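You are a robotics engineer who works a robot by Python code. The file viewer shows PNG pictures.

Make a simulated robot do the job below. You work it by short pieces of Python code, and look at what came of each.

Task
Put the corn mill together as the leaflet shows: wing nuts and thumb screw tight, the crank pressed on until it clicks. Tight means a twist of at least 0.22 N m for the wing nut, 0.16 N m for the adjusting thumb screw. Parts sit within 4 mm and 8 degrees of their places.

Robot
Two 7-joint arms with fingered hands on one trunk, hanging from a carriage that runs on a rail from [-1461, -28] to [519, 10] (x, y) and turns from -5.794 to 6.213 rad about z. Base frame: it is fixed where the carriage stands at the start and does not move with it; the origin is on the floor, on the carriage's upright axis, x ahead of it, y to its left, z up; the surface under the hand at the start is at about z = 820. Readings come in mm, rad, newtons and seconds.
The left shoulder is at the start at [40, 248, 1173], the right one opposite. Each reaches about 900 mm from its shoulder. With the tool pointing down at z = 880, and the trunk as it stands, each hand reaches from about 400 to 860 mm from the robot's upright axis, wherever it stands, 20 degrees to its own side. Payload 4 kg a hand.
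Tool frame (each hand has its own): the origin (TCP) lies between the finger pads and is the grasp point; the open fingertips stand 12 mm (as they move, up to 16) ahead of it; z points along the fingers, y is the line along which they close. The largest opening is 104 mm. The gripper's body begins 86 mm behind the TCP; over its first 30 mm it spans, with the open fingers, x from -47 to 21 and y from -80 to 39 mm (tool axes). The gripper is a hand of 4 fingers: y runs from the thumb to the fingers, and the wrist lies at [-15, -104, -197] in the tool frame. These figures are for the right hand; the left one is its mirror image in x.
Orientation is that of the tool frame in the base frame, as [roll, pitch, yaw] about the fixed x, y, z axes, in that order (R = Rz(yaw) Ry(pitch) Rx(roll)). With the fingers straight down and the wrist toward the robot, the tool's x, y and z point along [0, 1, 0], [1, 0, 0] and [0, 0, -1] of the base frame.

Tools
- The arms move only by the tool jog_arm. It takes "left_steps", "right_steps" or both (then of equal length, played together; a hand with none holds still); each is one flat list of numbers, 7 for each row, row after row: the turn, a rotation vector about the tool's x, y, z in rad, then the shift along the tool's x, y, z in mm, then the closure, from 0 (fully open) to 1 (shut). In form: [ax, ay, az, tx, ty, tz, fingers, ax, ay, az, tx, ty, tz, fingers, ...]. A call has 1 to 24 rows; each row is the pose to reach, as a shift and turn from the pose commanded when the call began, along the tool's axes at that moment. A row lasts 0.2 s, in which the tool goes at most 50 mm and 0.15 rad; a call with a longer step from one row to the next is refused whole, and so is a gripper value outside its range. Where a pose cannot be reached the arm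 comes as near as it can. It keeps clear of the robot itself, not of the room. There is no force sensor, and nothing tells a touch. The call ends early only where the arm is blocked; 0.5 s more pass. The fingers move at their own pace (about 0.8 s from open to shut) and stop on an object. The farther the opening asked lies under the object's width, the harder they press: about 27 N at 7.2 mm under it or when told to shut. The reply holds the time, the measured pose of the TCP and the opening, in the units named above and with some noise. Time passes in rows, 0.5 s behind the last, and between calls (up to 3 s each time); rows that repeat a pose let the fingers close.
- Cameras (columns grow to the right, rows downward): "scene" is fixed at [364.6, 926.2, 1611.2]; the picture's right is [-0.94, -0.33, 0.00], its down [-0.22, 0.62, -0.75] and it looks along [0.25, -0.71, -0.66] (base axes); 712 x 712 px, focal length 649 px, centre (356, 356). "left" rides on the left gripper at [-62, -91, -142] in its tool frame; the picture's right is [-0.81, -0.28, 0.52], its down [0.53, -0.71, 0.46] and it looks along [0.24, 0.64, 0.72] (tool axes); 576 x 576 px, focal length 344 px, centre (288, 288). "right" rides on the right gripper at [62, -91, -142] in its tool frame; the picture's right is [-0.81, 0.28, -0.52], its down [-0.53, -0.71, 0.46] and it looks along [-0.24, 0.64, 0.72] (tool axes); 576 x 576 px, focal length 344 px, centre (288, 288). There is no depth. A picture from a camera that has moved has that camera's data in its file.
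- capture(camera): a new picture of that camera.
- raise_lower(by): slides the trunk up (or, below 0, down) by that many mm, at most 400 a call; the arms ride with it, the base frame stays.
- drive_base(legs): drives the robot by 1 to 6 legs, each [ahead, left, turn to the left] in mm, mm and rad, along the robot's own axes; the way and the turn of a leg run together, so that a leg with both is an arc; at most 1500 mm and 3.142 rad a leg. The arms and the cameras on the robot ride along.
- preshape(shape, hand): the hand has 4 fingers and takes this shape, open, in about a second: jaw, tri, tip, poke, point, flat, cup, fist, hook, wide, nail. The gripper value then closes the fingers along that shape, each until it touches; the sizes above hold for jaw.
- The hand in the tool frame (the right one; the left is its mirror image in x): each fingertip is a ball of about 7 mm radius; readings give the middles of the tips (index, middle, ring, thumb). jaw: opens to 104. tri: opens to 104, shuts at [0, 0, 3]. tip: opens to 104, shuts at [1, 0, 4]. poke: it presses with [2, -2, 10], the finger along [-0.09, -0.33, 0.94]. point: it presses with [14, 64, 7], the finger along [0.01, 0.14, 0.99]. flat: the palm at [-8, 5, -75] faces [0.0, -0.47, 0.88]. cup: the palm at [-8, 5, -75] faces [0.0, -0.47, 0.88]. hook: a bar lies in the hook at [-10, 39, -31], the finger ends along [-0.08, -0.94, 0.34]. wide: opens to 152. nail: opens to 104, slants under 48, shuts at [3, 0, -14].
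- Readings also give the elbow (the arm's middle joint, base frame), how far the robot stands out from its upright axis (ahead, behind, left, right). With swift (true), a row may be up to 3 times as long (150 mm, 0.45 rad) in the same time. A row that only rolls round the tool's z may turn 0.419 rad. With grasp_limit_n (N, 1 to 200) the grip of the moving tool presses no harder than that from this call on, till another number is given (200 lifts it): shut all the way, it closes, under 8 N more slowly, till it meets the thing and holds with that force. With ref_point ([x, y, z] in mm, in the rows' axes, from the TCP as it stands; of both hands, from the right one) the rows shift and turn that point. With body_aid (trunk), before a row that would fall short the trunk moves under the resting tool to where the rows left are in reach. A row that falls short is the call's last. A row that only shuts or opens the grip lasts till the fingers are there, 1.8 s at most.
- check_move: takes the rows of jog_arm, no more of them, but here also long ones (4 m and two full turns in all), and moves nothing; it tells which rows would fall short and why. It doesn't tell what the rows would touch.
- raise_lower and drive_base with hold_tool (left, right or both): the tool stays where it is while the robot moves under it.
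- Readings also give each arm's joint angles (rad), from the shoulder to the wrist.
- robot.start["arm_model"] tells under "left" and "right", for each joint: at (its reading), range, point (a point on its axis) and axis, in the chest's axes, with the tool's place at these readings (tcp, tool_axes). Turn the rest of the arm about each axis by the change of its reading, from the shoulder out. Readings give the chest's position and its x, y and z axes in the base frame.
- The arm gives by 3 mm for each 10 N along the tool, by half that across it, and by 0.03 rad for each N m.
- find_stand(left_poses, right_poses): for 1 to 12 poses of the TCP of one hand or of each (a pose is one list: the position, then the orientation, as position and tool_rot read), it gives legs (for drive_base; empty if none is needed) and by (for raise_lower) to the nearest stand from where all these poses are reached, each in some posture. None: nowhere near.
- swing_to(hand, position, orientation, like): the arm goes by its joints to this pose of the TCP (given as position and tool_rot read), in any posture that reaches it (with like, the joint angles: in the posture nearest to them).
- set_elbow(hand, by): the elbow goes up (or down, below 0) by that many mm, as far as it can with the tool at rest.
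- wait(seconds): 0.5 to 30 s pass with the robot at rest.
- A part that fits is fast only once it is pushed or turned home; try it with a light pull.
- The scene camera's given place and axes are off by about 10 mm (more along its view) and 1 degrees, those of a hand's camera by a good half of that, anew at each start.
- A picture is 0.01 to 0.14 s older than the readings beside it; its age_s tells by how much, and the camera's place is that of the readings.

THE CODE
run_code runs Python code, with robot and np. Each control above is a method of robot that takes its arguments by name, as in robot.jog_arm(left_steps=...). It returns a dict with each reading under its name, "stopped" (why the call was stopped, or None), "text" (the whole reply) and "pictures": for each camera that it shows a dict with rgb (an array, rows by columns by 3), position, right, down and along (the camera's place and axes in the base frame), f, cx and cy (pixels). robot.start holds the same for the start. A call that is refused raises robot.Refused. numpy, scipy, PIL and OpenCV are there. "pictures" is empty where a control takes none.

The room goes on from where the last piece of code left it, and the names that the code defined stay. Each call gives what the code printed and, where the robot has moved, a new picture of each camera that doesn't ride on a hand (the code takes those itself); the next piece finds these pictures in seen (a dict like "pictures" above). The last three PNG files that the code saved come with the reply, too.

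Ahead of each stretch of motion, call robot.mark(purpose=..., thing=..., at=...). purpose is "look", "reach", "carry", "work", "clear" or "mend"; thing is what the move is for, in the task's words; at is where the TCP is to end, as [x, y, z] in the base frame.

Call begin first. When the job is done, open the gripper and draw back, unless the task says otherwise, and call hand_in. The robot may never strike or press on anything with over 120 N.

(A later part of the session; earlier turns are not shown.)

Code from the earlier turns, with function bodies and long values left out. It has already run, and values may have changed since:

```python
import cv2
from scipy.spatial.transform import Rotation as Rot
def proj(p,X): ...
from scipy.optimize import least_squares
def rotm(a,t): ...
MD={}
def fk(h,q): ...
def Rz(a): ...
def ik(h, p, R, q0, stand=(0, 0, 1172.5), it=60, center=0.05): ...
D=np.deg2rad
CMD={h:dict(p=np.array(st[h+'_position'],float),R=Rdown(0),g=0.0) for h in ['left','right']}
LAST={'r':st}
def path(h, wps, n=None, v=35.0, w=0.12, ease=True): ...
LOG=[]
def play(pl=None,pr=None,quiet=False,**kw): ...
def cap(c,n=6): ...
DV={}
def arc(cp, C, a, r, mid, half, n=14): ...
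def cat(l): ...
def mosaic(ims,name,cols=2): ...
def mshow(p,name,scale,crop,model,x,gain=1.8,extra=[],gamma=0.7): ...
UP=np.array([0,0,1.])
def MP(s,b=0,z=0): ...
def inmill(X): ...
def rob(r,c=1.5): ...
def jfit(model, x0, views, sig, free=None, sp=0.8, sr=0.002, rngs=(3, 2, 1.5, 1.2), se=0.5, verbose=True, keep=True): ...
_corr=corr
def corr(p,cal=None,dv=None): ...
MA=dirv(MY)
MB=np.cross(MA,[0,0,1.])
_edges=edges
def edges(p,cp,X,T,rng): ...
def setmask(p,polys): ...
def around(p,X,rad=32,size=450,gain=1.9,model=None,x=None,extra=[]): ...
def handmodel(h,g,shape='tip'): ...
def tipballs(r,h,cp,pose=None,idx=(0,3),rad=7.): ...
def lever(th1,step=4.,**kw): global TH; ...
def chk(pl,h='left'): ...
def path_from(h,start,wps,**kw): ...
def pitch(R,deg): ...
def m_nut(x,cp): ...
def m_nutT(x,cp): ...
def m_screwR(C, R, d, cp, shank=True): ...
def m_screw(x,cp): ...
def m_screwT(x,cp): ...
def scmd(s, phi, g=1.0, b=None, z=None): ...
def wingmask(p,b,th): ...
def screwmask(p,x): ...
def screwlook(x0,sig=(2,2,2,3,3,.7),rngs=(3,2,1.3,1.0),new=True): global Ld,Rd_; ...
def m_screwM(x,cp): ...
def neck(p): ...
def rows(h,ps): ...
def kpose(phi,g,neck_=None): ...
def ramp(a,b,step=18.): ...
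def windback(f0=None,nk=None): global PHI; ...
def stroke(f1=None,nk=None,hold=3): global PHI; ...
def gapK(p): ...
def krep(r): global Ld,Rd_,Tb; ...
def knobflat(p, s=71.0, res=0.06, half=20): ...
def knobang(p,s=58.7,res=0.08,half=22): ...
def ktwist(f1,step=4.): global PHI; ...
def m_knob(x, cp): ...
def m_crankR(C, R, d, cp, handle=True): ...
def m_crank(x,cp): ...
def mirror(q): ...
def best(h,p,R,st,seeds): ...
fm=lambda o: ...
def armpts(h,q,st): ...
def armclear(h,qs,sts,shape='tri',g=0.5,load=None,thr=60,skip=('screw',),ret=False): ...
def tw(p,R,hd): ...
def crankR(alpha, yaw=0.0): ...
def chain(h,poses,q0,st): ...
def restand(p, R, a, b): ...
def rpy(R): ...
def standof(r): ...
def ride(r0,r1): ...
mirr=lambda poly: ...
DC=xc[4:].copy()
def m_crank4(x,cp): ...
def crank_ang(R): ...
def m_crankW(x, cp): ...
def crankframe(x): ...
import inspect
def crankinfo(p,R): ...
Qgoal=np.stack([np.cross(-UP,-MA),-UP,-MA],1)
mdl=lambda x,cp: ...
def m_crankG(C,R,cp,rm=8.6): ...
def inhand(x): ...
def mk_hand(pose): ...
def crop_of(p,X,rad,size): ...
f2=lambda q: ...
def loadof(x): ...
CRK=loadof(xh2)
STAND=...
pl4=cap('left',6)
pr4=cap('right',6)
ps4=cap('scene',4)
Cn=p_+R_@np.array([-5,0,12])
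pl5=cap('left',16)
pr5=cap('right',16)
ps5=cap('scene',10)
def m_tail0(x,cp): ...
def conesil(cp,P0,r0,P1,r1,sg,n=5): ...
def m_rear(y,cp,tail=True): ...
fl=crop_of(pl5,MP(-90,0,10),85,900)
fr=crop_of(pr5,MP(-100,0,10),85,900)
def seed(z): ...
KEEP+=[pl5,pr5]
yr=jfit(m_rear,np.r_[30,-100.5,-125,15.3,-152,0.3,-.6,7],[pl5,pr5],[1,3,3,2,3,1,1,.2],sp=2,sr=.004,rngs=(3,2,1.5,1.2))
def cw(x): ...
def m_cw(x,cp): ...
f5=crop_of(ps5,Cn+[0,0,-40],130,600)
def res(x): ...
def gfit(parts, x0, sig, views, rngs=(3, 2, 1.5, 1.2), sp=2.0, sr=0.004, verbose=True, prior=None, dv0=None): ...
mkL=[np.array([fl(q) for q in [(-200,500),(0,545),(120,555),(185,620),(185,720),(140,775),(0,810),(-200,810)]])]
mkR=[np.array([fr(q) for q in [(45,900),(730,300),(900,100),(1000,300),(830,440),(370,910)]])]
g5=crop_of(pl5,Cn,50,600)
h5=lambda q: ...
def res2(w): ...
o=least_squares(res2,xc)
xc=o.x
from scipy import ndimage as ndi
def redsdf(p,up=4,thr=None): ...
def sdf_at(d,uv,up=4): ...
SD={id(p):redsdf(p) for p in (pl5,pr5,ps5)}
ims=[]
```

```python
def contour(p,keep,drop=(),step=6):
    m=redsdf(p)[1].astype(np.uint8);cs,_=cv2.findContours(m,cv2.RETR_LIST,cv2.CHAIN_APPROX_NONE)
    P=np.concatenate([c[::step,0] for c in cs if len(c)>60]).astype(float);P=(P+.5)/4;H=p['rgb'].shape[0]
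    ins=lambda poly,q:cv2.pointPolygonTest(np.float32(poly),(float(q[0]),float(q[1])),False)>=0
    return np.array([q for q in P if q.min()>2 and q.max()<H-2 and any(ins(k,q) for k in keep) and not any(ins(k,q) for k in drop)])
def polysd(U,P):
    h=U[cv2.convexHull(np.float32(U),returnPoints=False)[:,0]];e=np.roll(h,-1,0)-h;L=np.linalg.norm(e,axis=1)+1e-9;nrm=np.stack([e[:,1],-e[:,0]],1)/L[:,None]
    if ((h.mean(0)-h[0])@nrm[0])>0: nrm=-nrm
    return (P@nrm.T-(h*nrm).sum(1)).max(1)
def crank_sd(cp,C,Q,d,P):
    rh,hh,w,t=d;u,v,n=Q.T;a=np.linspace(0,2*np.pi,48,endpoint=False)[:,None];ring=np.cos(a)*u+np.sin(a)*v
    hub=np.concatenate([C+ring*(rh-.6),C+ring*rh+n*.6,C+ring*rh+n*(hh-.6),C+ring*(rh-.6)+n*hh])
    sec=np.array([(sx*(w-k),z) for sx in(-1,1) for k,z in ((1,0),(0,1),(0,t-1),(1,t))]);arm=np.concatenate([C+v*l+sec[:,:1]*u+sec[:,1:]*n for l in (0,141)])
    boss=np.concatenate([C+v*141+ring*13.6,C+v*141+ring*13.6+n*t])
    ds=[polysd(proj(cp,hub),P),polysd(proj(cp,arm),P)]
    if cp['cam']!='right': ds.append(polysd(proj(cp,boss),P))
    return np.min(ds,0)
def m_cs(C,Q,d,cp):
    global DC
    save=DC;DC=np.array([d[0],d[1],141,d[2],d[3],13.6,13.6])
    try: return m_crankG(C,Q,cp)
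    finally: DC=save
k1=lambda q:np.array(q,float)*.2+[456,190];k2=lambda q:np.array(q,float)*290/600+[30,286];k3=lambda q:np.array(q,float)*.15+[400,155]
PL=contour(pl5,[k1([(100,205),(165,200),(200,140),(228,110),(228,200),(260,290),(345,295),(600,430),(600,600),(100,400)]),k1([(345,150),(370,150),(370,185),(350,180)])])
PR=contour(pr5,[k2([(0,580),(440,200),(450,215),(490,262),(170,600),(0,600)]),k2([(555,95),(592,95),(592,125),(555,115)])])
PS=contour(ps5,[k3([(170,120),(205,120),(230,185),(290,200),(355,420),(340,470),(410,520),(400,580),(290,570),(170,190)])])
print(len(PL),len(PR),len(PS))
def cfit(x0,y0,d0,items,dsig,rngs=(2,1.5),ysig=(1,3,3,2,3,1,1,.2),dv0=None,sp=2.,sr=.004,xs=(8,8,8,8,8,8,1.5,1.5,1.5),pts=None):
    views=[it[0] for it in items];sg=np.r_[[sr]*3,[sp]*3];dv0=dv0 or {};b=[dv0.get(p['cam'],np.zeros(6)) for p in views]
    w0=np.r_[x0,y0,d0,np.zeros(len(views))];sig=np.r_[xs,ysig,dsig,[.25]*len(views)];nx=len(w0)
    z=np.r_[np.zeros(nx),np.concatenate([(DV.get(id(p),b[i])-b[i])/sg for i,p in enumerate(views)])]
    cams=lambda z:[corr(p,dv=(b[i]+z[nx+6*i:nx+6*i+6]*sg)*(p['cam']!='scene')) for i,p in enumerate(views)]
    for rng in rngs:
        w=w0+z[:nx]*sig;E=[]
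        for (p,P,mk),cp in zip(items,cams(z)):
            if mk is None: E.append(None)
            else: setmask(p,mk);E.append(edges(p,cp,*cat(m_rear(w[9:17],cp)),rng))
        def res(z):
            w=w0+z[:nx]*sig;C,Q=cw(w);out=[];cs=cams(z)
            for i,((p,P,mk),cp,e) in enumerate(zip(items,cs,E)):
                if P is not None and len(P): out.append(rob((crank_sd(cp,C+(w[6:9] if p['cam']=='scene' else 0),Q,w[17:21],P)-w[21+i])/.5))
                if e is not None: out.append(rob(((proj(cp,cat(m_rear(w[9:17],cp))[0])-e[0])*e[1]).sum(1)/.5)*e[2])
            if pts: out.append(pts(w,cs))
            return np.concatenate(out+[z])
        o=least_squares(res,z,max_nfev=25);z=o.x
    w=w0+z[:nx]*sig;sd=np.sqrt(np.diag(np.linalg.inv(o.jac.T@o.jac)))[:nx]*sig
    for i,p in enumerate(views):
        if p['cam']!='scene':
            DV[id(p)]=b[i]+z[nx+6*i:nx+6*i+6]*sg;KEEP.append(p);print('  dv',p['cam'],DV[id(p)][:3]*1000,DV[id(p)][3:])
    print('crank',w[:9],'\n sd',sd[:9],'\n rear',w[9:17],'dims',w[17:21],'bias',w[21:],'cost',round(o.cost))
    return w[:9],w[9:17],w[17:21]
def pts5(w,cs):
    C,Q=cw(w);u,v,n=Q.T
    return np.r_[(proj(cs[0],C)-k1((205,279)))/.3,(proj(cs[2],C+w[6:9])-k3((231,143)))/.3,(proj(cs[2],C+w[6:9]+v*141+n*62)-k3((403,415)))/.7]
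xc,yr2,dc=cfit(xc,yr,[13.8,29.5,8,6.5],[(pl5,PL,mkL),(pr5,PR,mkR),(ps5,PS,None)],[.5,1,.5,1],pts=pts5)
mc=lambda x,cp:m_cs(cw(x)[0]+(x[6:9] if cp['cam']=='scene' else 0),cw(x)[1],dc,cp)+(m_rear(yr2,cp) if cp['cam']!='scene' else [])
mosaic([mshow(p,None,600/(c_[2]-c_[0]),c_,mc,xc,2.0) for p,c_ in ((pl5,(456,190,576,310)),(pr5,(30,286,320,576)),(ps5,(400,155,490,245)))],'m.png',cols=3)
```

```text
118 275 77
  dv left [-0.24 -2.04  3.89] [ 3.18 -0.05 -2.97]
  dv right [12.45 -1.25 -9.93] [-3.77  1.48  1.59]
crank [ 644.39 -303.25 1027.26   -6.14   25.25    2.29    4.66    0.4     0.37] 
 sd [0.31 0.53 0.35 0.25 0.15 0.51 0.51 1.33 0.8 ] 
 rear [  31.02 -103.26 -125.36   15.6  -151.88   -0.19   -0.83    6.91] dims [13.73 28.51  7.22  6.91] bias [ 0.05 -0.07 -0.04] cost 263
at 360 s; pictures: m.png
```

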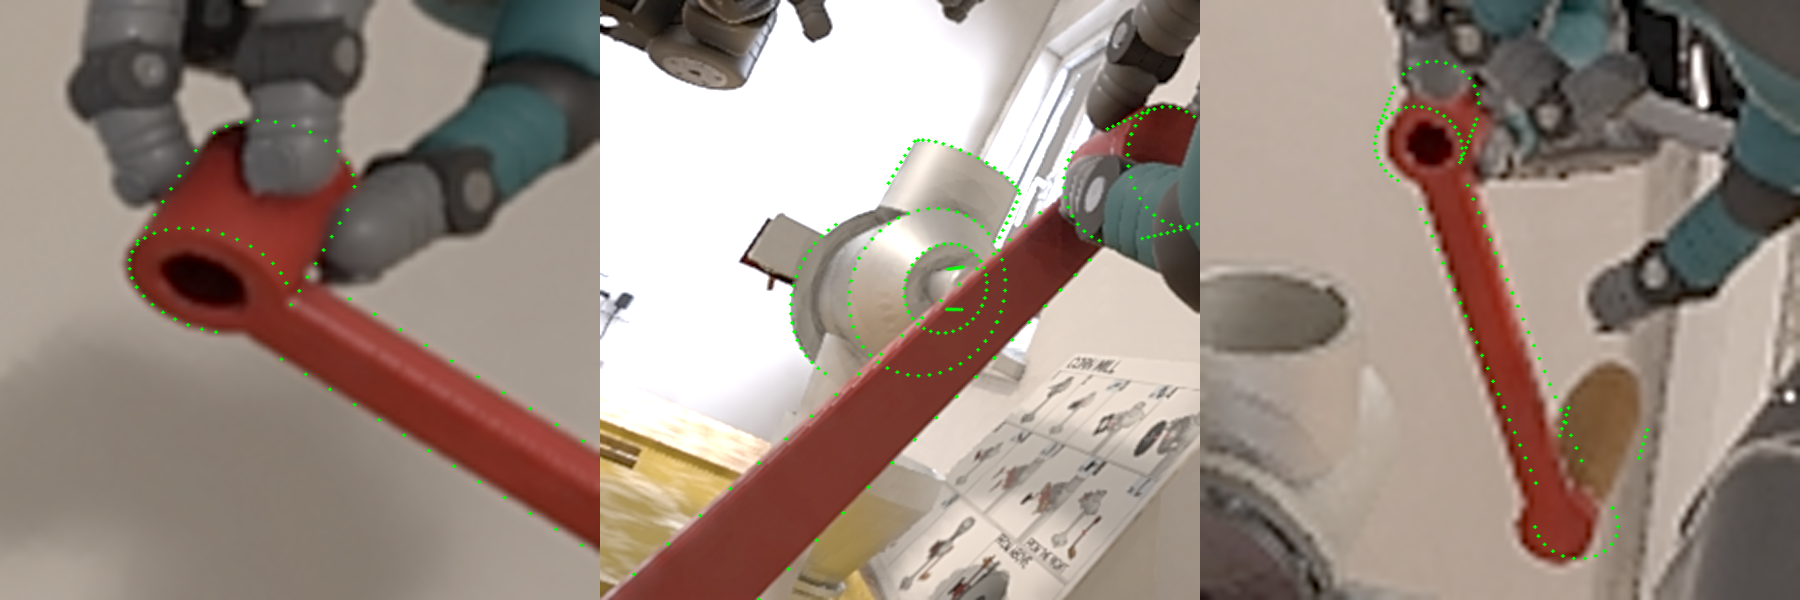

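```python
def ray(cp,uv):
    d=cp['along']+cp['right']*(uv[0]-cp['cx'])/cp['f']+cp['down']*(uv[1]-cp['cy'])/cp['f'];return d/np.linalg.norm(d)
def plane(p,a,b):
    cp=corr(p,dv=np.zeros(6));n=np.cross(ray(cp,a),ray(cp,b));return n/np.linalg.norm(n)
nS=plane(ps5,k3((231,143)),k3((357,527)));nR=plane(pr5,k2((478,226)),k2((84,600)));nL=plane(pl5,k1((290,315)),k1((600,502)))
for nm,a,b in (('SR',nS,nR),('SL',nS,nL),('RL',nR,nL)):
    v=np.cross(a,b);s=np.linalg.norm(v);v=v/s*(-np.sign(v[2]));print(nm,v,s,np.rad2deg(np.arctan2(-v[0],-v[2])),np.rad2deg(np.arcsin(v[1])))
for c in ('scene','left','right'):
    a=[robot.capture(camera=c) for _ in range(3)];print(c,[x['pictures'][c].get('age_s') for x in a],a[0]['text'][:200])
pr6=cap('right',6);ps6=cap('scene',6);pl6=cap('left',6)
print([np.abs(ndi.gaussian_filter((a['rgbf']-b['rgbf']).mean(2),1.5)).max() for a,b in ((pr4,pr6),(pr5,pr6),(ps4,ps6),(ps5,ps6),(pl4,pl6),(pl5,pl6))])
```

```text
SR [-0.41  0.04 -0.91] 0.5574965062530008 24.34571730684967 2.460489008320102
SL [-0.31 -0.22 -0.93] 0.5106272902952746 18.280684806142453 -12.54728331891013
RL [-0.44 -0.11 -0.89] 0.8978110163855835 26.268267434874986 -6.449389925411856
scene [0.061, 0.061, 0.061] taken
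left [0.019, 0.019, 0.019] taken
right [0.03, 0.03, 0.03] taken
[np.float32(9.39747), np.float32(2.8774652), np.float32(0.49928635), np.float32(0.40827164), np.float32(2.7231765), np.float32(0.5578088)]
at 360 s; pictures: none, as the robot has not moved
```

```python
def dimg(a,b,k=12): return np.clip(128+k*ndi.gaussian_filter((a['rgbf']-b['rgbf']).mean(2),1.0),0,255).astype(np.uint8)[...,None].repeat(3,2)
mosaic([dimg(pr4,pr6),dimg(pr5,pr6),dimg(pl4,pl6,25)],'m.png',cols=3)
print([ (l[1]['time']) for l in LOG[-12:]])
r=LAST['r']
tb=lambda p:tipballs(r,'right',corr(p),idx=(0,1,3))+tipballs(r,'left',corr(p),idx=(0,1,3))
c_=(385,130,505,250)
mosaic([mshow(ps6,None,7.5,c_,None,None,2.2,extra=tb(ps6)),mshow(pl6,None,7.5,(456,170,576,290),None,None,2.2,extra=tb(pl6))],'m2.png')
print(seen['scene'].get('age_s'))
```

```text
[316.3, 317.8, 319.1, 320.3, 321.3, 323.2, 341.9, 343.5, 345.4, 347.3, 349.5, 353.1]
0.061
at 360 s; pictures: m.png, m2.png
```

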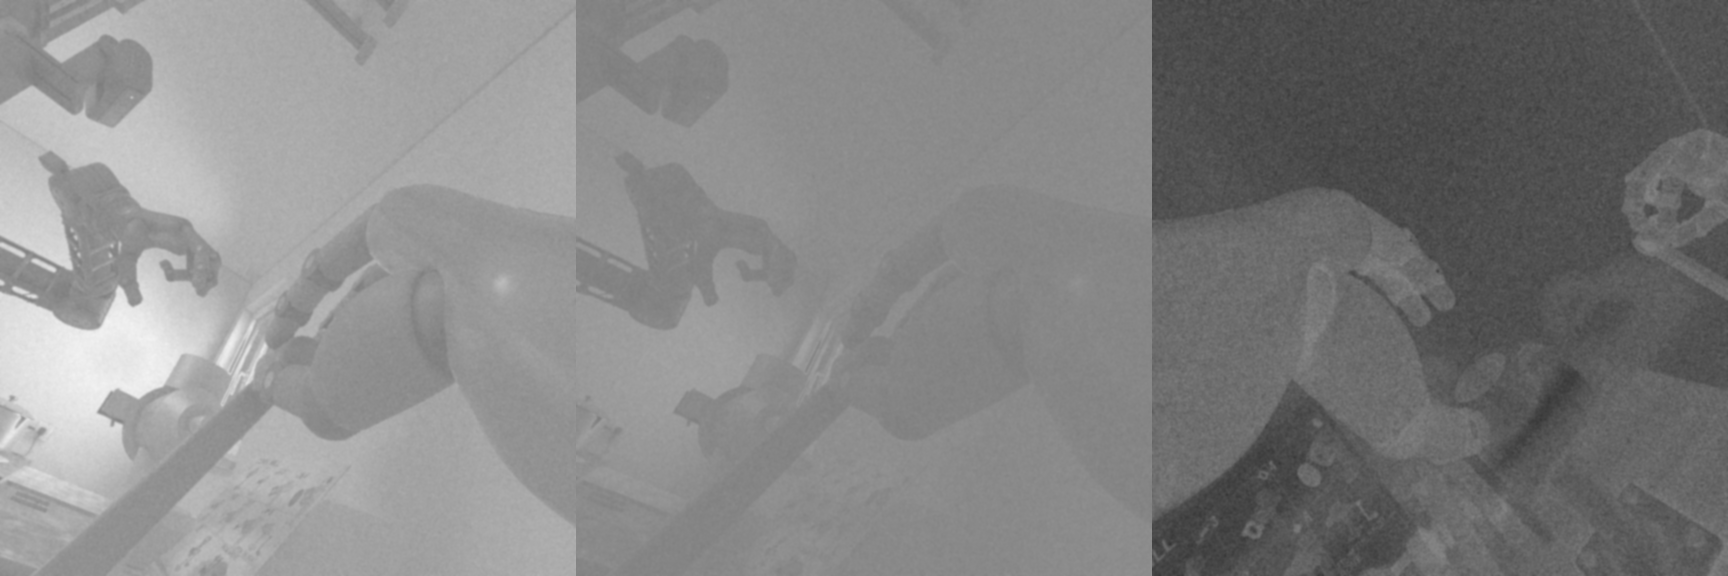

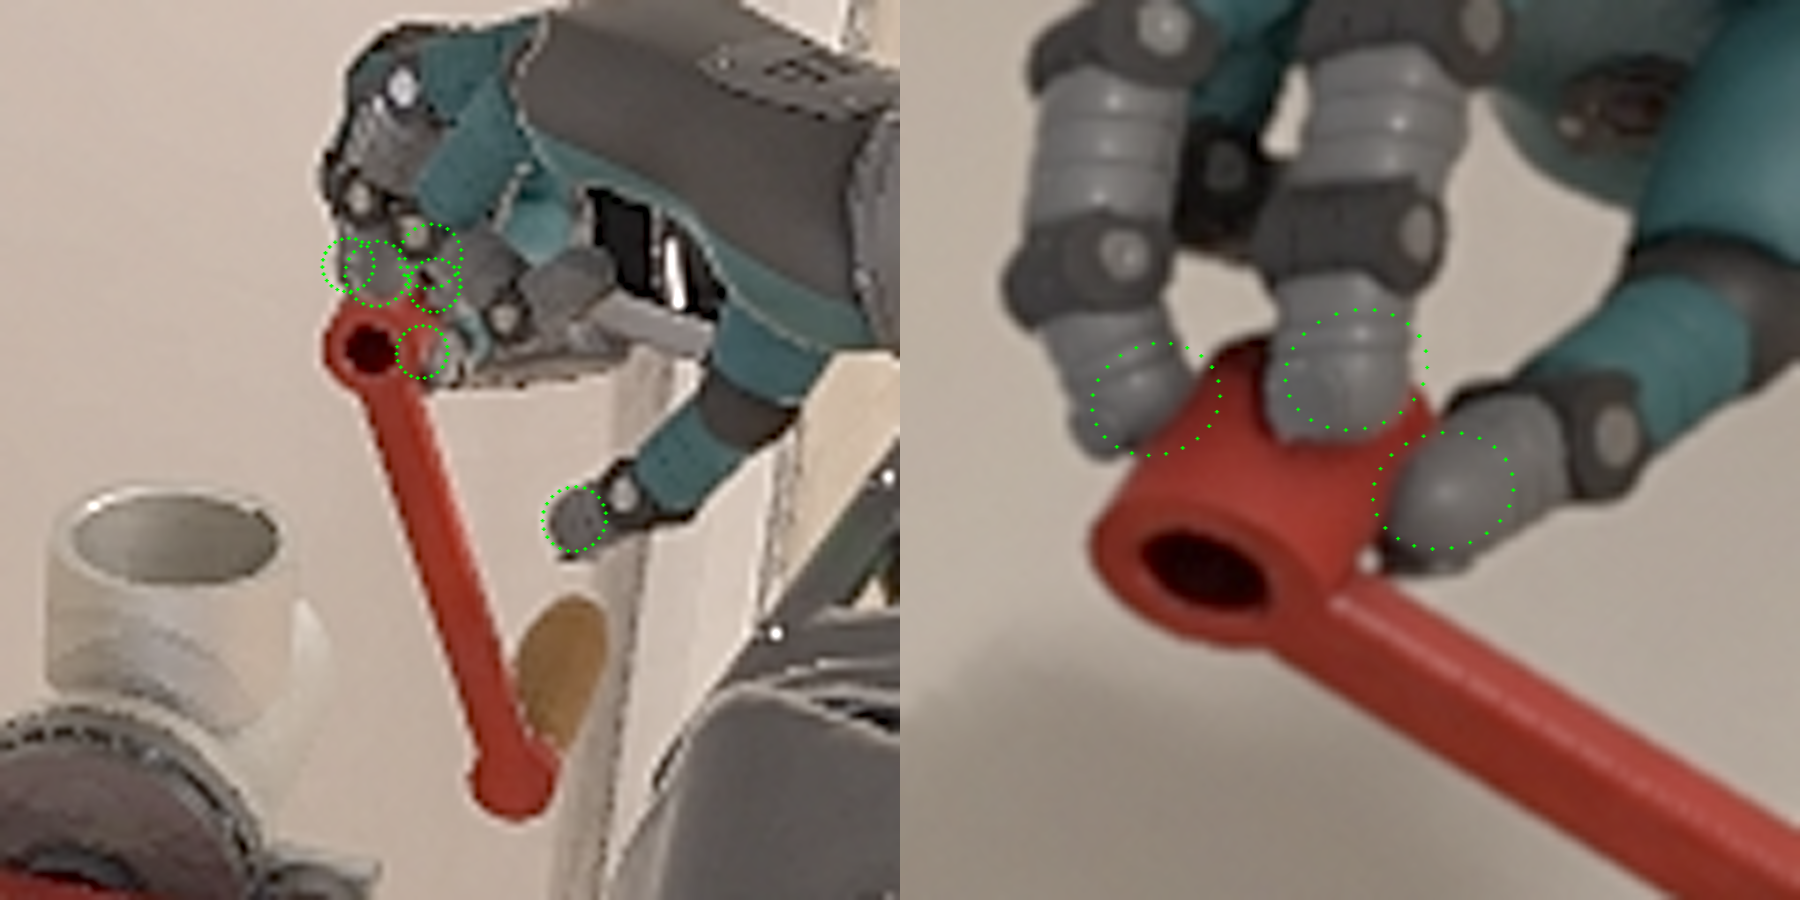

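```python
cl=corr(pl5)
for q in [(650,347),(898,405),(355,272)]:
    d=ray(cl,crop_of(pl5,MP(-90,0,10),85,900)(q));print(cl['position']+d*(821-cl['position'][2])/d[2])
C5,Q5=cw(xc);print(inmill(C5))
c=CMD['right'];Rn=rotm(MB,D(5.))@Rz(D(-2))@c['R'];off=c['R'].T@(C5-c['p']);off[0]+=2.5;print(off)
pn=MP(-172,0,-.8)-Rn@off;print(pn,pn-c['p'])
ps=path('right',[(pn,Rn,1)],n=7)
qs=chain('right',ps,LAST['r']['right_joint angles'],STAND)
armclear('right',qs,[STAND]*len(qs),'tri',1.0,load=CRK,thr=70,skip=('screw','crank'))
chk(ps,'right')
```

```text
[ 861.41 -296.93  821.  ]
[ 759.92 -299.87  821.  ]
[1057.25 -294.67  821.  ]
[-246.93   -3.27   21.68]
[-2.79  0.6  20.38]
[ 642.94 -248.57 1005.48] [  3.71  74.96 -24.24]
   err 0.0 margin 0.34 q [ 0.71  1.04 -0.95  1.26  0.29  1.52  1.22] elbow [ 317. -497. 1017.] min|q6| 1.52
   {('mill', 'load'): (2, 6), ('table', 'load'): (24, 6), ('mill', 'fingers'): (30, 6), ('mill', 'thumb'): (32, 6), ('table', 'arm'): (46, 6), ('table', 'wrist'): (46, 6), ('table', 'cam'): (70, 6)} of 7
    every row is in reach
at 360 s; pictures: scene
```

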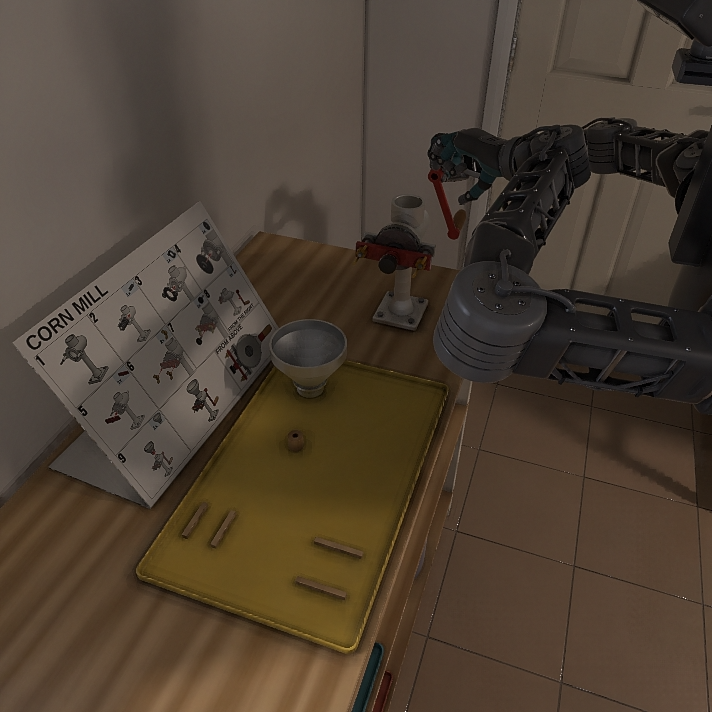

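```python
robot.mark(purpose='carry',thing='crank',at=[float(v) for v in pn])
r=play(None,ps);print(r['right_fingertips'])
cap('left',2);cap('right',2);pl7=cap('left',8);pr7=cap('right',8);ps7=cap('scene',6)
mosaic([mshow(pl7,None,1.55,(0,0,576,576),None,None,1.5),mshow(pr7,None,1.55,(0,0,576,576),None,None,1.5)],'m.png')
```

```text
right t 362.1 pos [ 643.4 -248.4 1004.7] d [ 0.46  0.17 -0.78] drot(deg) [-0.02 -0.06  0.2 ] gap 0.0 q [ 0.86  1.09 -1.19  1.26  0.41  1.55  1.14]
[[9.2, 6.8, 4.1], [-9.4, 0.8, 3.0], [-24.4, -6.3, -60.7], [0.8, 1.0, 1.5]]
at 362 s; pictures: scene, m.png
```

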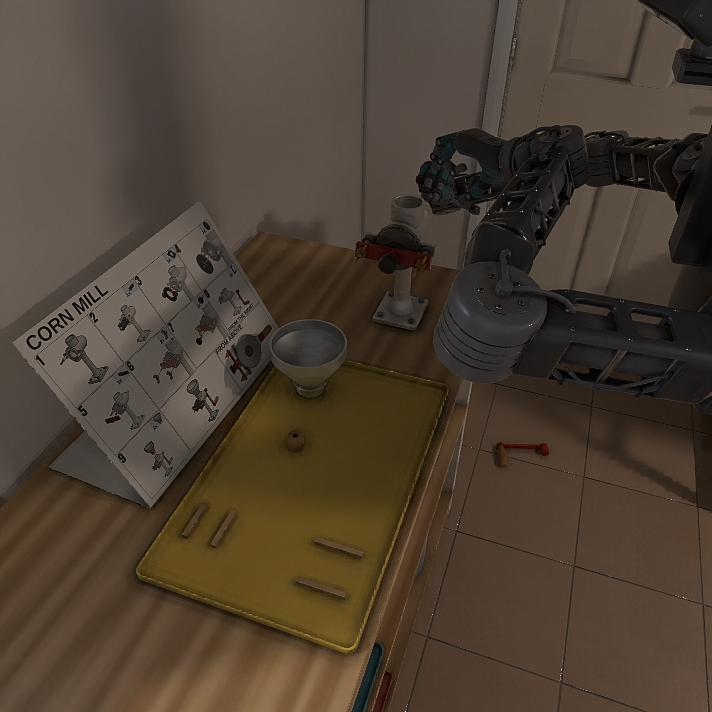

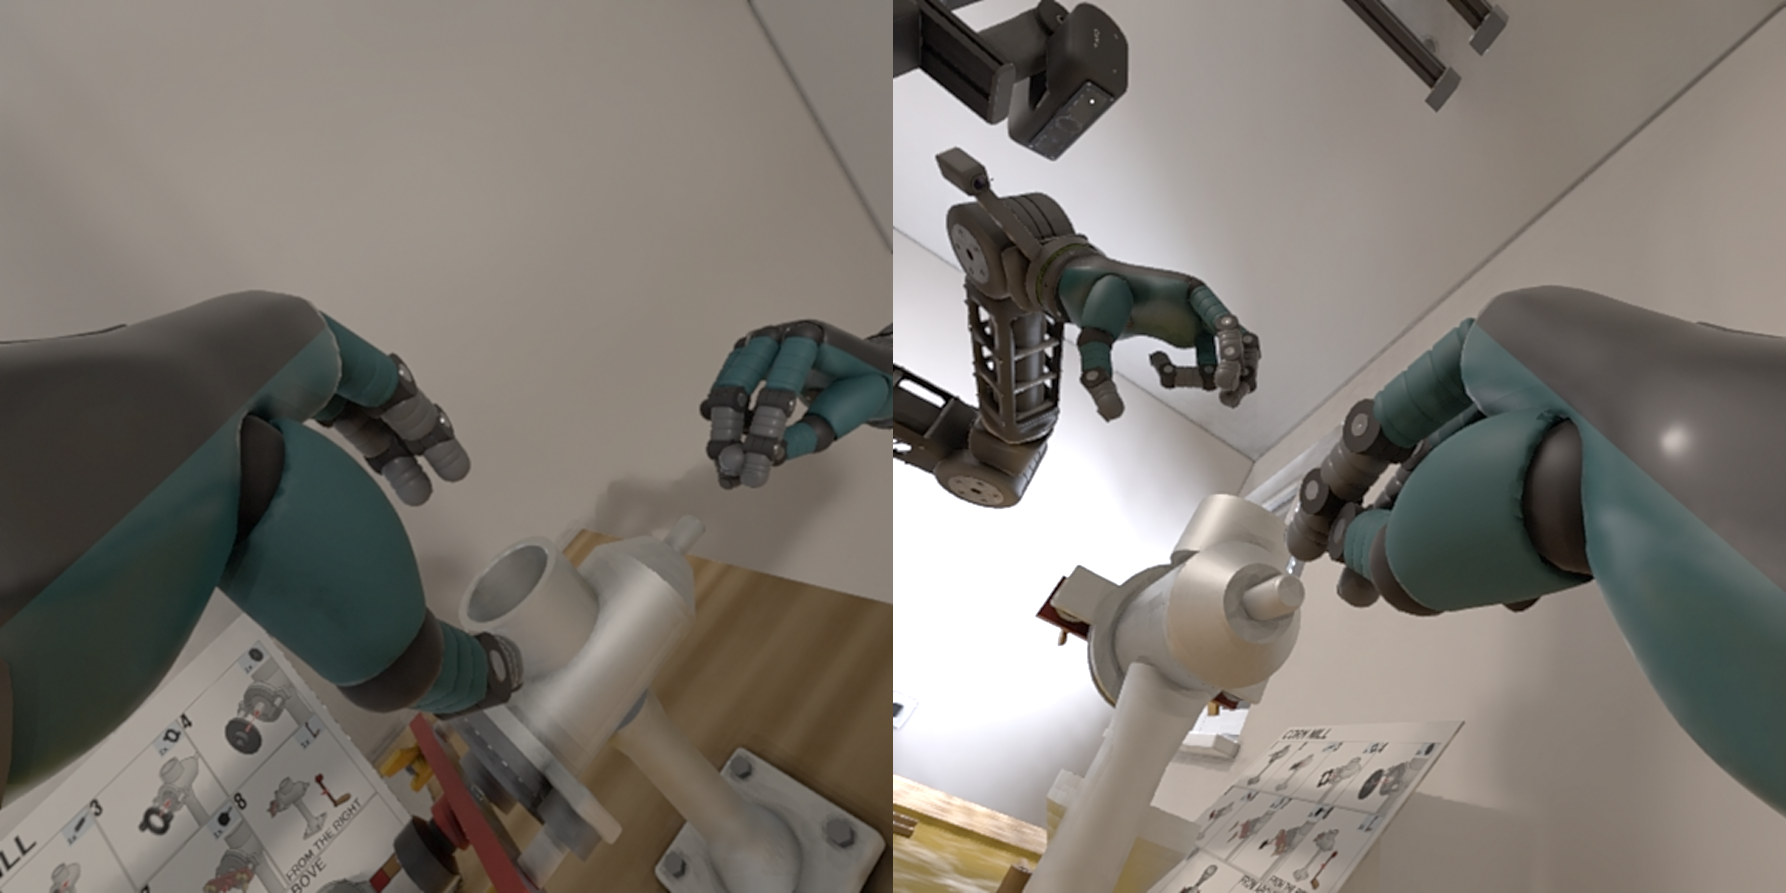

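```python
cs=corr(ps7)
def onz(cp,uv,z):
    d=ray(cp,uv);return cp['position']+d*(z-cp['position'][2])/d[2]
for q in [(543,449),(501,447),(503,464)]: print(onz(cs,q,14))
ps8=cap('scene',20)
mosaic([mshow(ps8,None,9,(470,405,570,505),None,None,3.0),mshow(ps8,None,900/400,(312,312,712,712),None,None,3.0)],'m.png')
print({k:v for k,v in LAST['r'].items() if k not in('pictures','text')})
print(robot.start['arm_model']['right'])
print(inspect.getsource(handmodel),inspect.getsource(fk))
```

```text
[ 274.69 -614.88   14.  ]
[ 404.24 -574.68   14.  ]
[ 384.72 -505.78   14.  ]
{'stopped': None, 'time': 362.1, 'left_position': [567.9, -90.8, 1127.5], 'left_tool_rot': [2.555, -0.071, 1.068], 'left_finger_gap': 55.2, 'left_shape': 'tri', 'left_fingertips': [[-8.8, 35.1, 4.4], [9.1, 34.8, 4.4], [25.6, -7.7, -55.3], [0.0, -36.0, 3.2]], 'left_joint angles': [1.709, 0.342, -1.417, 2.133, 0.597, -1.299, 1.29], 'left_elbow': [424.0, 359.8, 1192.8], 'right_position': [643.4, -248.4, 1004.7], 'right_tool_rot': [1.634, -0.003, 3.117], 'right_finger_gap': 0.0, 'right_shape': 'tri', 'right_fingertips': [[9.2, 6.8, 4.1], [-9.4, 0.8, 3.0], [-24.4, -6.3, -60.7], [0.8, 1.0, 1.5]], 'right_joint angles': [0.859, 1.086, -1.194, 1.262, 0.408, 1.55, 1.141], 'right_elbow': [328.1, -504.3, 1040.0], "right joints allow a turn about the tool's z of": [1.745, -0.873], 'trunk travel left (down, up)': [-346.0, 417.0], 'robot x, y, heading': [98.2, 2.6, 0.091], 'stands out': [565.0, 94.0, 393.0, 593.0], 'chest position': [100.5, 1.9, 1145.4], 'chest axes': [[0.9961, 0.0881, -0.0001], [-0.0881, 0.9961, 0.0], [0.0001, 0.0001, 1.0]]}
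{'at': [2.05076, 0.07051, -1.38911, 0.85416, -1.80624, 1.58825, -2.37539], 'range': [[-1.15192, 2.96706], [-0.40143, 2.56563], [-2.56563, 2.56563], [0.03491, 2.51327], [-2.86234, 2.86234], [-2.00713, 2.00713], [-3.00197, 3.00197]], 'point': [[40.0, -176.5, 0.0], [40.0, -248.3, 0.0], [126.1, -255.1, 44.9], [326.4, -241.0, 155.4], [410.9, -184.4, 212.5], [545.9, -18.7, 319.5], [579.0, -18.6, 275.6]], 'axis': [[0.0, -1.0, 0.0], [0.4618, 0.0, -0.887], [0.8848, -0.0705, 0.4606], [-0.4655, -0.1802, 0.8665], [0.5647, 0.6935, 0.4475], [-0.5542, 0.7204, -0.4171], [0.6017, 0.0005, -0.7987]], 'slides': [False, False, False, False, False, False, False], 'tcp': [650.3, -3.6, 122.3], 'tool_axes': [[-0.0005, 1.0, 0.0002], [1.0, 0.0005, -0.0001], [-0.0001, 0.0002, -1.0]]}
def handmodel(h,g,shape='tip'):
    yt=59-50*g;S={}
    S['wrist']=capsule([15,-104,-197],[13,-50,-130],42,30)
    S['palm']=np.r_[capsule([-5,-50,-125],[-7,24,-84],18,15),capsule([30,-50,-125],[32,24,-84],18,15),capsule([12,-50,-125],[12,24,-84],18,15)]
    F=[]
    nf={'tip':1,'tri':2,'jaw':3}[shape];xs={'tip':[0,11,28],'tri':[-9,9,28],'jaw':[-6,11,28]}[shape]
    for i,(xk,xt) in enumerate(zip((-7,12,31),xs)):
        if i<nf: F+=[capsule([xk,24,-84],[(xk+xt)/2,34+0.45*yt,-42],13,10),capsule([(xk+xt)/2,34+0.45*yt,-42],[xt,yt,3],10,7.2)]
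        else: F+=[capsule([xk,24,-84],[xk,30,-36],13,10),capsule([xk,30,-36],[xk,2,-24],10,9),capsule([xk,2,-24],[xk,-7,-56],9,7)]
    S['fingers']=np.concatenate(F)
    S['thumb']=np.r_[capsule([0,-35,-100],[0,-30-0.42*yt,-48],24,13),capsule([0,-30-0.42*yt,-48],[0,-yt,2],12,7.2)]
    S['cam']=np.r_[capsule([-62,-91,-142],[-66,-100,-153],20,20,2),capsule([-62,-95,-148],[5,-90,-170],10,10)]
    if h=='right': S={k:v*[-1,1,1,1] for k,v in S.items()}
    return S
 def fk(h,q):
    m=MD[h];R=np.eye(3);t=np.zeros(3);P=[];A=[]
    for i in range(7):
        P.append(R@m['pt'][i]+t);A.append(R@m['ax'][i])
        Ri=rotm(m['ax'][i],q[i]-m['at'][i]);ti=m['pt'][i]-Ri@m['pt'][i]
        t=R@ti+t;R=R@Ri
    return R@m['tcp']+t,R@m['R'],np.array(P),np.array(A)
at 362 s; pictures: m.png
```

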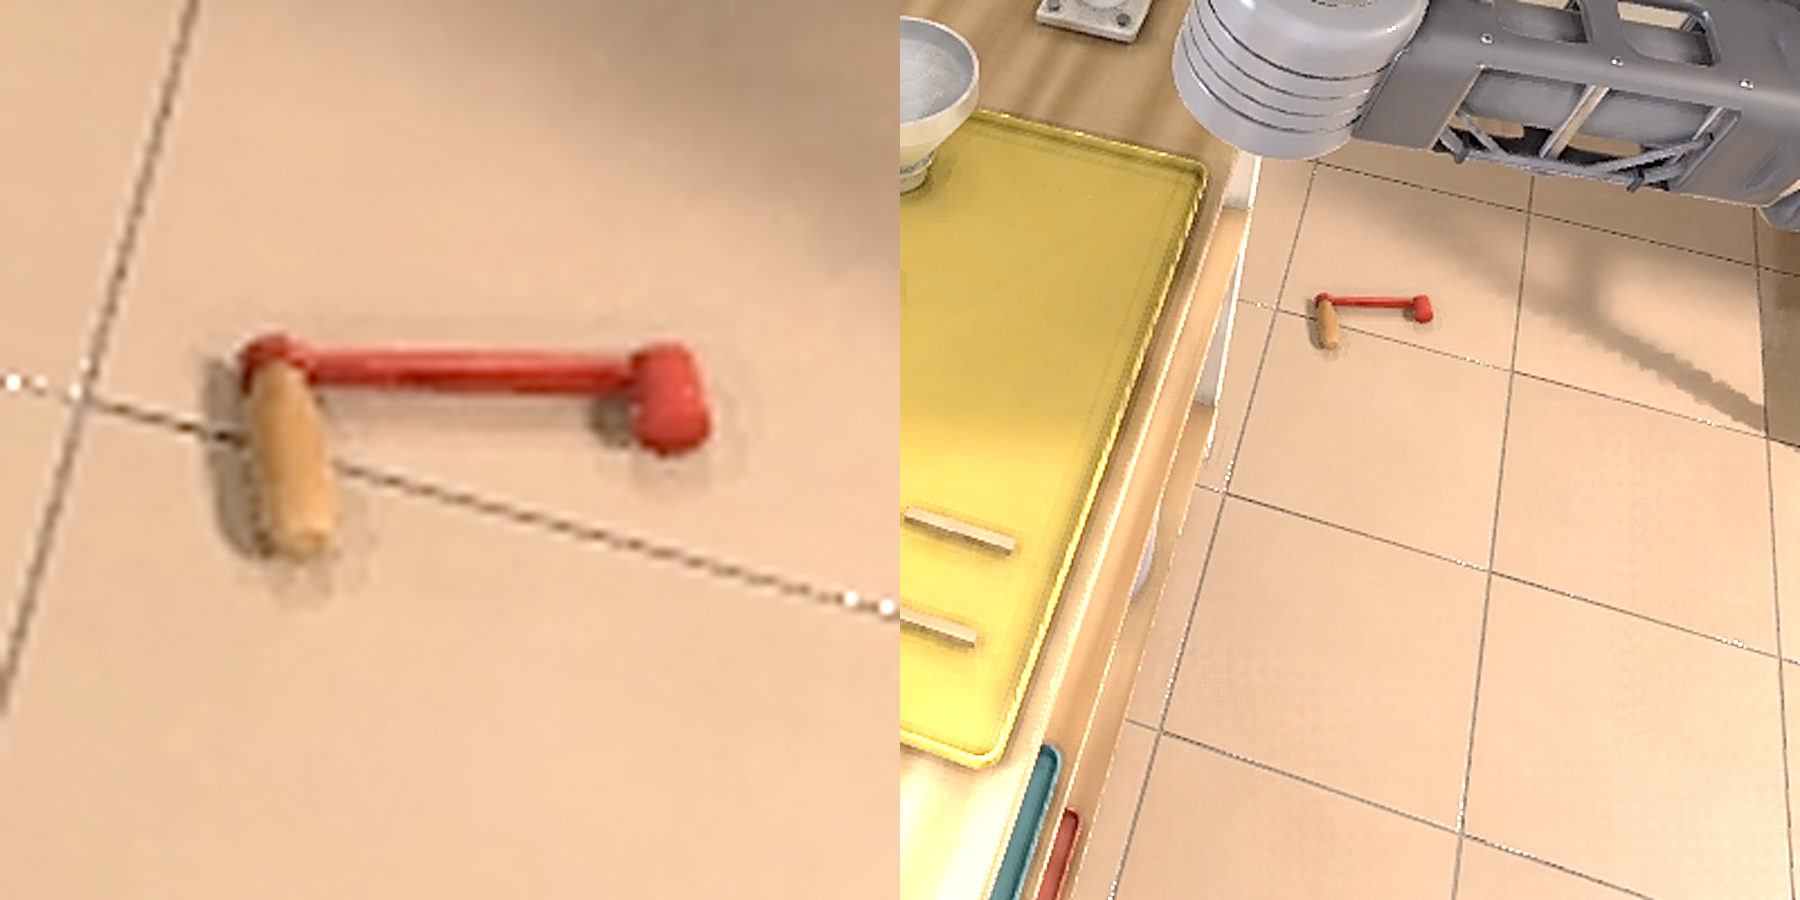

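```python
def cfloor(x):
    v=np.array([np.cos(D(x[2])),np.sin(D(x[2])),0]);n=np.cross(UP,v);u=np.cross(v,n)
    return np.array([x[0],x[1],13.8+(x[3] if len(x)>3 else 0)]),np.stack([u,v,n],1)
PF=contour(ps8,[np.array([(508,435),(555,435),(555,460),(508,452)])],step=4)
def res(x):
    C,Q=cfloor(x);u,v,n=Q.T
    return np.r_[rob(crank_sd(cs,C,Q,dc,PF)/.5),(proj(cs,C+v*141+n*45)-(np.array([288,455])/9+[470,405]))/.3,(proj(cs,C+v*141+n*3)-(np.array([275,368])/9+[470,405]))/.3]
cs=corr(ps8);o=least_squares(res,[278,-622,17.]);xf=o.x;print(xf,o.cost)
Cf,Qf=cfloor(xf)
mshow(ps8,'m.png',9,(470,405,570,505),lambda x,cp:m_cs(Cf,Qf,dc,cp),None,3.0)
for q in [(500,336),(600,358),(700,380),(452,480),(440,560)]: print(onz(cs,q,0).round())
def Rpick(Q,tilt=0.): return rotm(Q[:,1],D(tilt))@np.stack([Q[:,1],-Q[:,2],-UP],1)
SL=(STAND[0],STAND[1],801.)
rng_=np.random.default_rng(0);rg=MD['right']['rng'];seeds=[rng_.uniform(rg[:,0],rg[:,1])*.7 for _ in range(30)]
Gp=Cf+Qf[:,1]*68+Qf[:,2]*3.5
for tilt in (0,-8):
    R=Rpick(Qf,tilt);print(tilt,np.linalg.det(R),R[:,2])
    sols=[ik('right',Gp,R,s,SL,it=70) for s in seeds];sols=sorted([o for o in sols if o[1]<1],key=lambda o:-o[2])
    seen_=[]
    for o in sols:
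        if all(np.abs(o[0]-q).max()>.7 for q in seen_): seen_.append(o[0]);print('  pick',o[0],round(o[2],2),o[3].round())
Rmount=np.stack([-UP,MA,MB],1);print(np.linalg.det(Rmount))
for s in (-200,-130):
    sols=[ik('right',MP(s,0,-69),Rmount,s_,STAND,it=70) for s_ in seeds];sols=sorted([o for o in sols if o[1]<1],key=lambda o:-o[2]);seen_=[]
    for o in sols:
        if all(np.abs(o[0]-q).max()>.7 for q in seen_): seen_.append(o[0]);print('  mount',s,o[0],round(o[2],2),o[3].round())
print(robot.find_stand(right_poses=[list(map(float,np.r_[Gp,rpy(Rpick(Qf))]))])['text'][:600])
```

```text
[ 275.32 -627.88   18.83] 33.414647787982474
[  519. -1167.     0.]
[  136. -1171.     0.]
[ -220. -1175.     0.]
[ 522. -397.    0.]
[ 485. -111.    0.]
0 0.9999999999999999 [ 0.  0. -1.]
  pick [-0.15  0.62 -0.49  0.65 -0.35 -0.45  2.25] 0.61 [ 162. -419.  527.]
  pick [-0.14  0.27  0.54  0.65 -0.65 -0.29  1.47] 0.61 [ 153. -346.  492.]
  pick [ 0.32  0.13  1.98  0.65  0.54 -0.16 -1.27] 0.53 [ 255. -303.  495.]
  pick [ 0.06  0.12  1.24  0.65 -0.48 -0.15  0.53] 0.52 [ 195. -305.  483.]
  pick [ 0.18  0.1   1.59  0.65  0.02 -0.12 -0.34] 0.5 [ 223. -298.  486.]
  pick [-0.17  0.33  0.37  0.65  2.52  0.32 -1.51] 0.34 [ 148. -360.  497.]
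  pick [ 0.36  0.14  2.09  0.65 -2.54  0.18  1.68] 0.33 [ 264. -306.  499.]
-8 1.0000000000000002 [ 0.04 -0.13 -0.99]
  pick [-0.15  0.28  0.4   0.6   1.91  0.36 -0.98] 0.56 [ 152. -345.  492.]
  pick [-0.17  0.39  0.07  0.6  -1.   -0.45  2.27] 0.56 [ 150. -367.  500.]
  pick [-0.07  0.18  0.77  0.6  -1.56 -0.24  2.1 ] 0.56 [ 165. -320.  485.]
  pick [ 0.29  0.1   1.96  0.6   1.75 -0.2  -2.43] 0.5 [ 245. -296.  491.]
  pick [ 0.04  0.1   1.2   0.6   0.91  0.12 -0.82] 0.5 [ 190. -300.  482.]
  pick [ 0.11  0.08  1.42  0.6   0.11  0.09 -0.24] 0.48 [ 206. -295.  483.]
  pick [-0.09  0.6  -0.69  0.6  -0.53 -0.59  2.58] 0.42 [ 173. -409.  522.]
1.0
  mount -200 [-0.25  0.25  0.34  2.17  1.48 -0.81 -2.55] 0.34 [ 119. -335.  836.]
  mount -200 [ 1.19  1.56 -1.8   2.17 -1.67 -0.5   1.33] 0.34 [ 218. -562. 1126.]
  mount -200 [-0.5   1.4  -0.03  2.17 -1.84 -0.34  1.4 ] 0.34 [ 188. -560. 1080.]
  mount -200 [ 0.41  1.56 -1.01  2.17 -1.68 -0.49  1.33] 0.34 [ 216. -562. 1124.]
  mount -200 [-0.27  0.29  0.33  2.17 -1.64  0.77  0.6 ] 0.34 [ 117. -349.  841.]
  mount -200 [-0.48  1.14  0.07  2.17  0.53  0.14 -1.11] 0.34 [ 151. -539. 1012.]
  mount -200 [-0.45  0.95  0.12  2.17 -0.78  0.17  0.1 ] 0.34 [ 131. -512.  965.]
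  mount -130 [-0.26  0.35  0.1   2.23  1.28 -0.57 -2.36] 0.28 [ 121. -361.  845.]
  mount -130 [ 1.22  1.4  -1.83  2.23 -1.28 -0.55  0.91] 0.28 [ 264. -549. 1109.]
  mount -130 [-0.28  0.75 -0.05  2.23 -1.94  0.22  1.09] 0.28 [ 144. -464.  907.]
  mount -130 [ 0.39  1.37 -0.95  2.23 -1.28 -0.42  0.82] 0.28 [ 238. -549. 1070.]
  mount -130 [-0.25  0.94 -0.16  2.23  0.39 -0.07 -1.13] 0.28 [ 165. -502.  949.]
  mount -130 [-0.21  1.05 -0.23  2.23 -0.79 -0.1   0.11] 0.28 [ 179. -519.  975.]
  mount -130 [-0.22  1.01 -0.2   2.23  2.64  0.08  2.94] 0.06 [ 174. -514.  966.]
legs: None
by: None
at 362 s; pictures: scene, m.png
```

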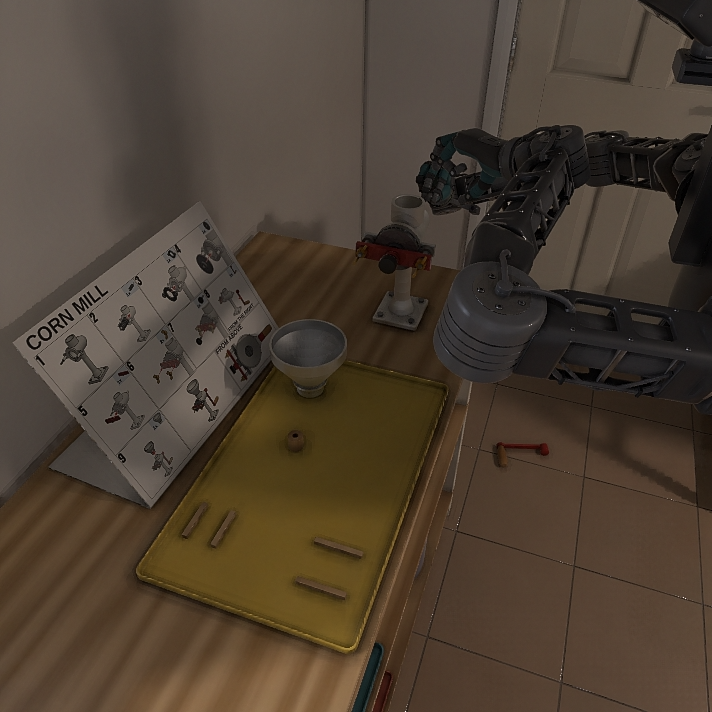

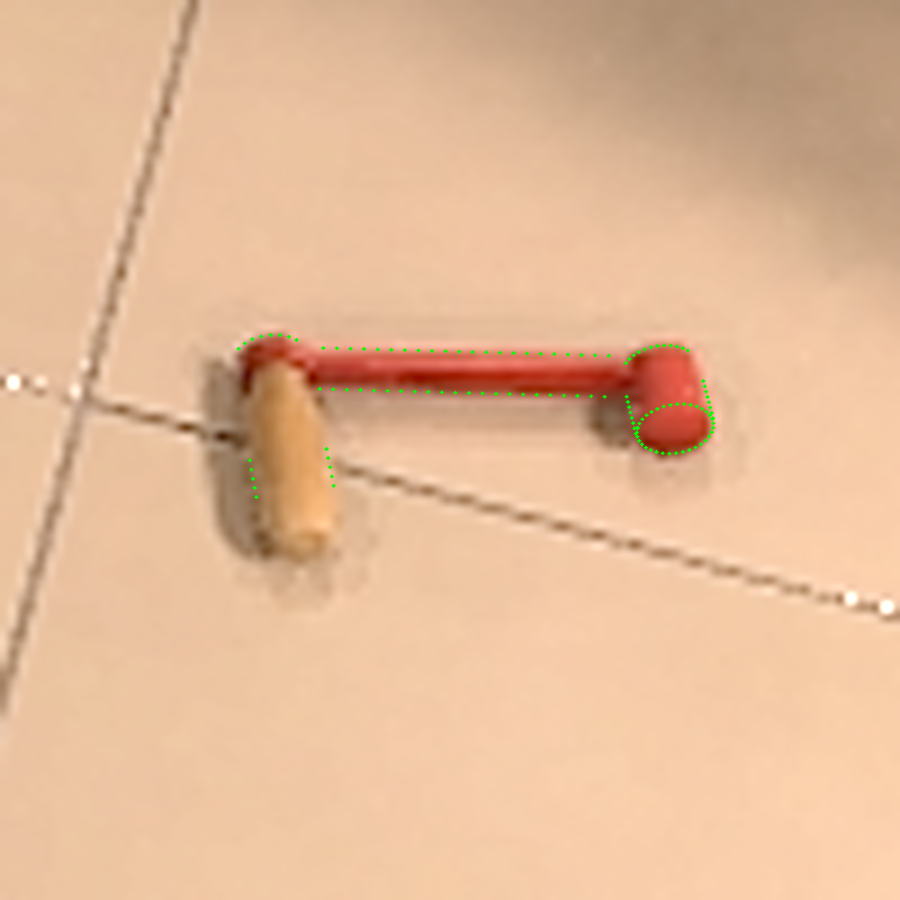

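```python
R=Rpick(Qf);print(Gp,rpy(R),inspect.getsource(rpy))
for z in (14,40,80,150,250,400):
  for tilt in (0,-15):
    rr=robot.find_stand(right_poses=[list(map(float,np.r_[Gp[:2],z,rpy(Rpick(Qf,tilt))]))]);print(z,tilt,rr['text'][:200].replace('\n',' '))
for z in (14,100,400):
    ps=[(np.array([400,-560,900.]),CMD['right']['R'],0.5),(np.r_[Gp[:2],z],R,.5)]
    print(robot.check_move(right_steps=rows('right',ps))['text'][:700])
```

```text
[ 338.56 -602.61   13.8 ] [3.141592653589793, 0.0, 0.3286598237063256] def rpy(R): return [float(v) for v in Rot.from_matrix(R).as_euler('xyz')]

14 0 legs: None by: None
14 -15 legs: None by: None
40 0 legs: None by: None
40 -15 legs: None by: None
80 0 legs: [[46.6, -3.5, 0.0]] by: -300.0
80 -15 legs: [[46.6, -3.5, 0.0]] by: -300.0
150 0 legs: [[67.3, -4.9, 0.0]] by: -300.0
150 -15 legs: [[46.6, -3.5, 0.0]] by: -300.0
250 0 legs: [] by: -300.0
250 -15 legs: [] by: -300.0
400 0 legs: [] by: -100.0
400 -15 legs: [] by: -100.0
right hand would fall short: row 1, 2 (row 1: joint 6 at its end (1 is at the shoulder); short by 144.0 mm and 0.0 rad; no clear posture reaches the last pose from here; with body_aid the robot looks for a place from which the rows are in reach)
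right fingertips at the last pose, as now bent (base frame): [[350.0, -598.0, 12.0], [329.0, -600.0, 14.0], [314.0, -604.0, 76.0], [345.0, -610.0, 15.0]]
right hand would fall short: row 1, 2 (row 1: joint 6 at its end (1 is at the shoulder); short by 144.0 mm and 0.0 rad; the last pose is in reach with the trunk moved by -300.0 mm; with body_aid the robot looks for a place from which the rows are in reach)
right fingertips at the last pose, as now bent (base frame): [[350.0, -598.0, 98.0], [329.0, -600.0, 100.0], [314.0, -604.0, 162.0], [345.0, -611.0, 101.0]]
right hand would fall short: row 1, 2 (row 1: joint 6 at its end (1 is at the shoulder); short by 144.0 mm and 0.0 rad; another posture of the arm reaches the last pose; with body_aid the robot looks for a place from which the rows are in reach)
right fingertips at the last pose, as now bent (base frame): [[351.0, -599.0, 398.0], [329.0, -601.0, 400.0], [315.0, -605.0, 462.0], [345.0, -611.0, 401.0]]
at 362 s; pictures: scene
```

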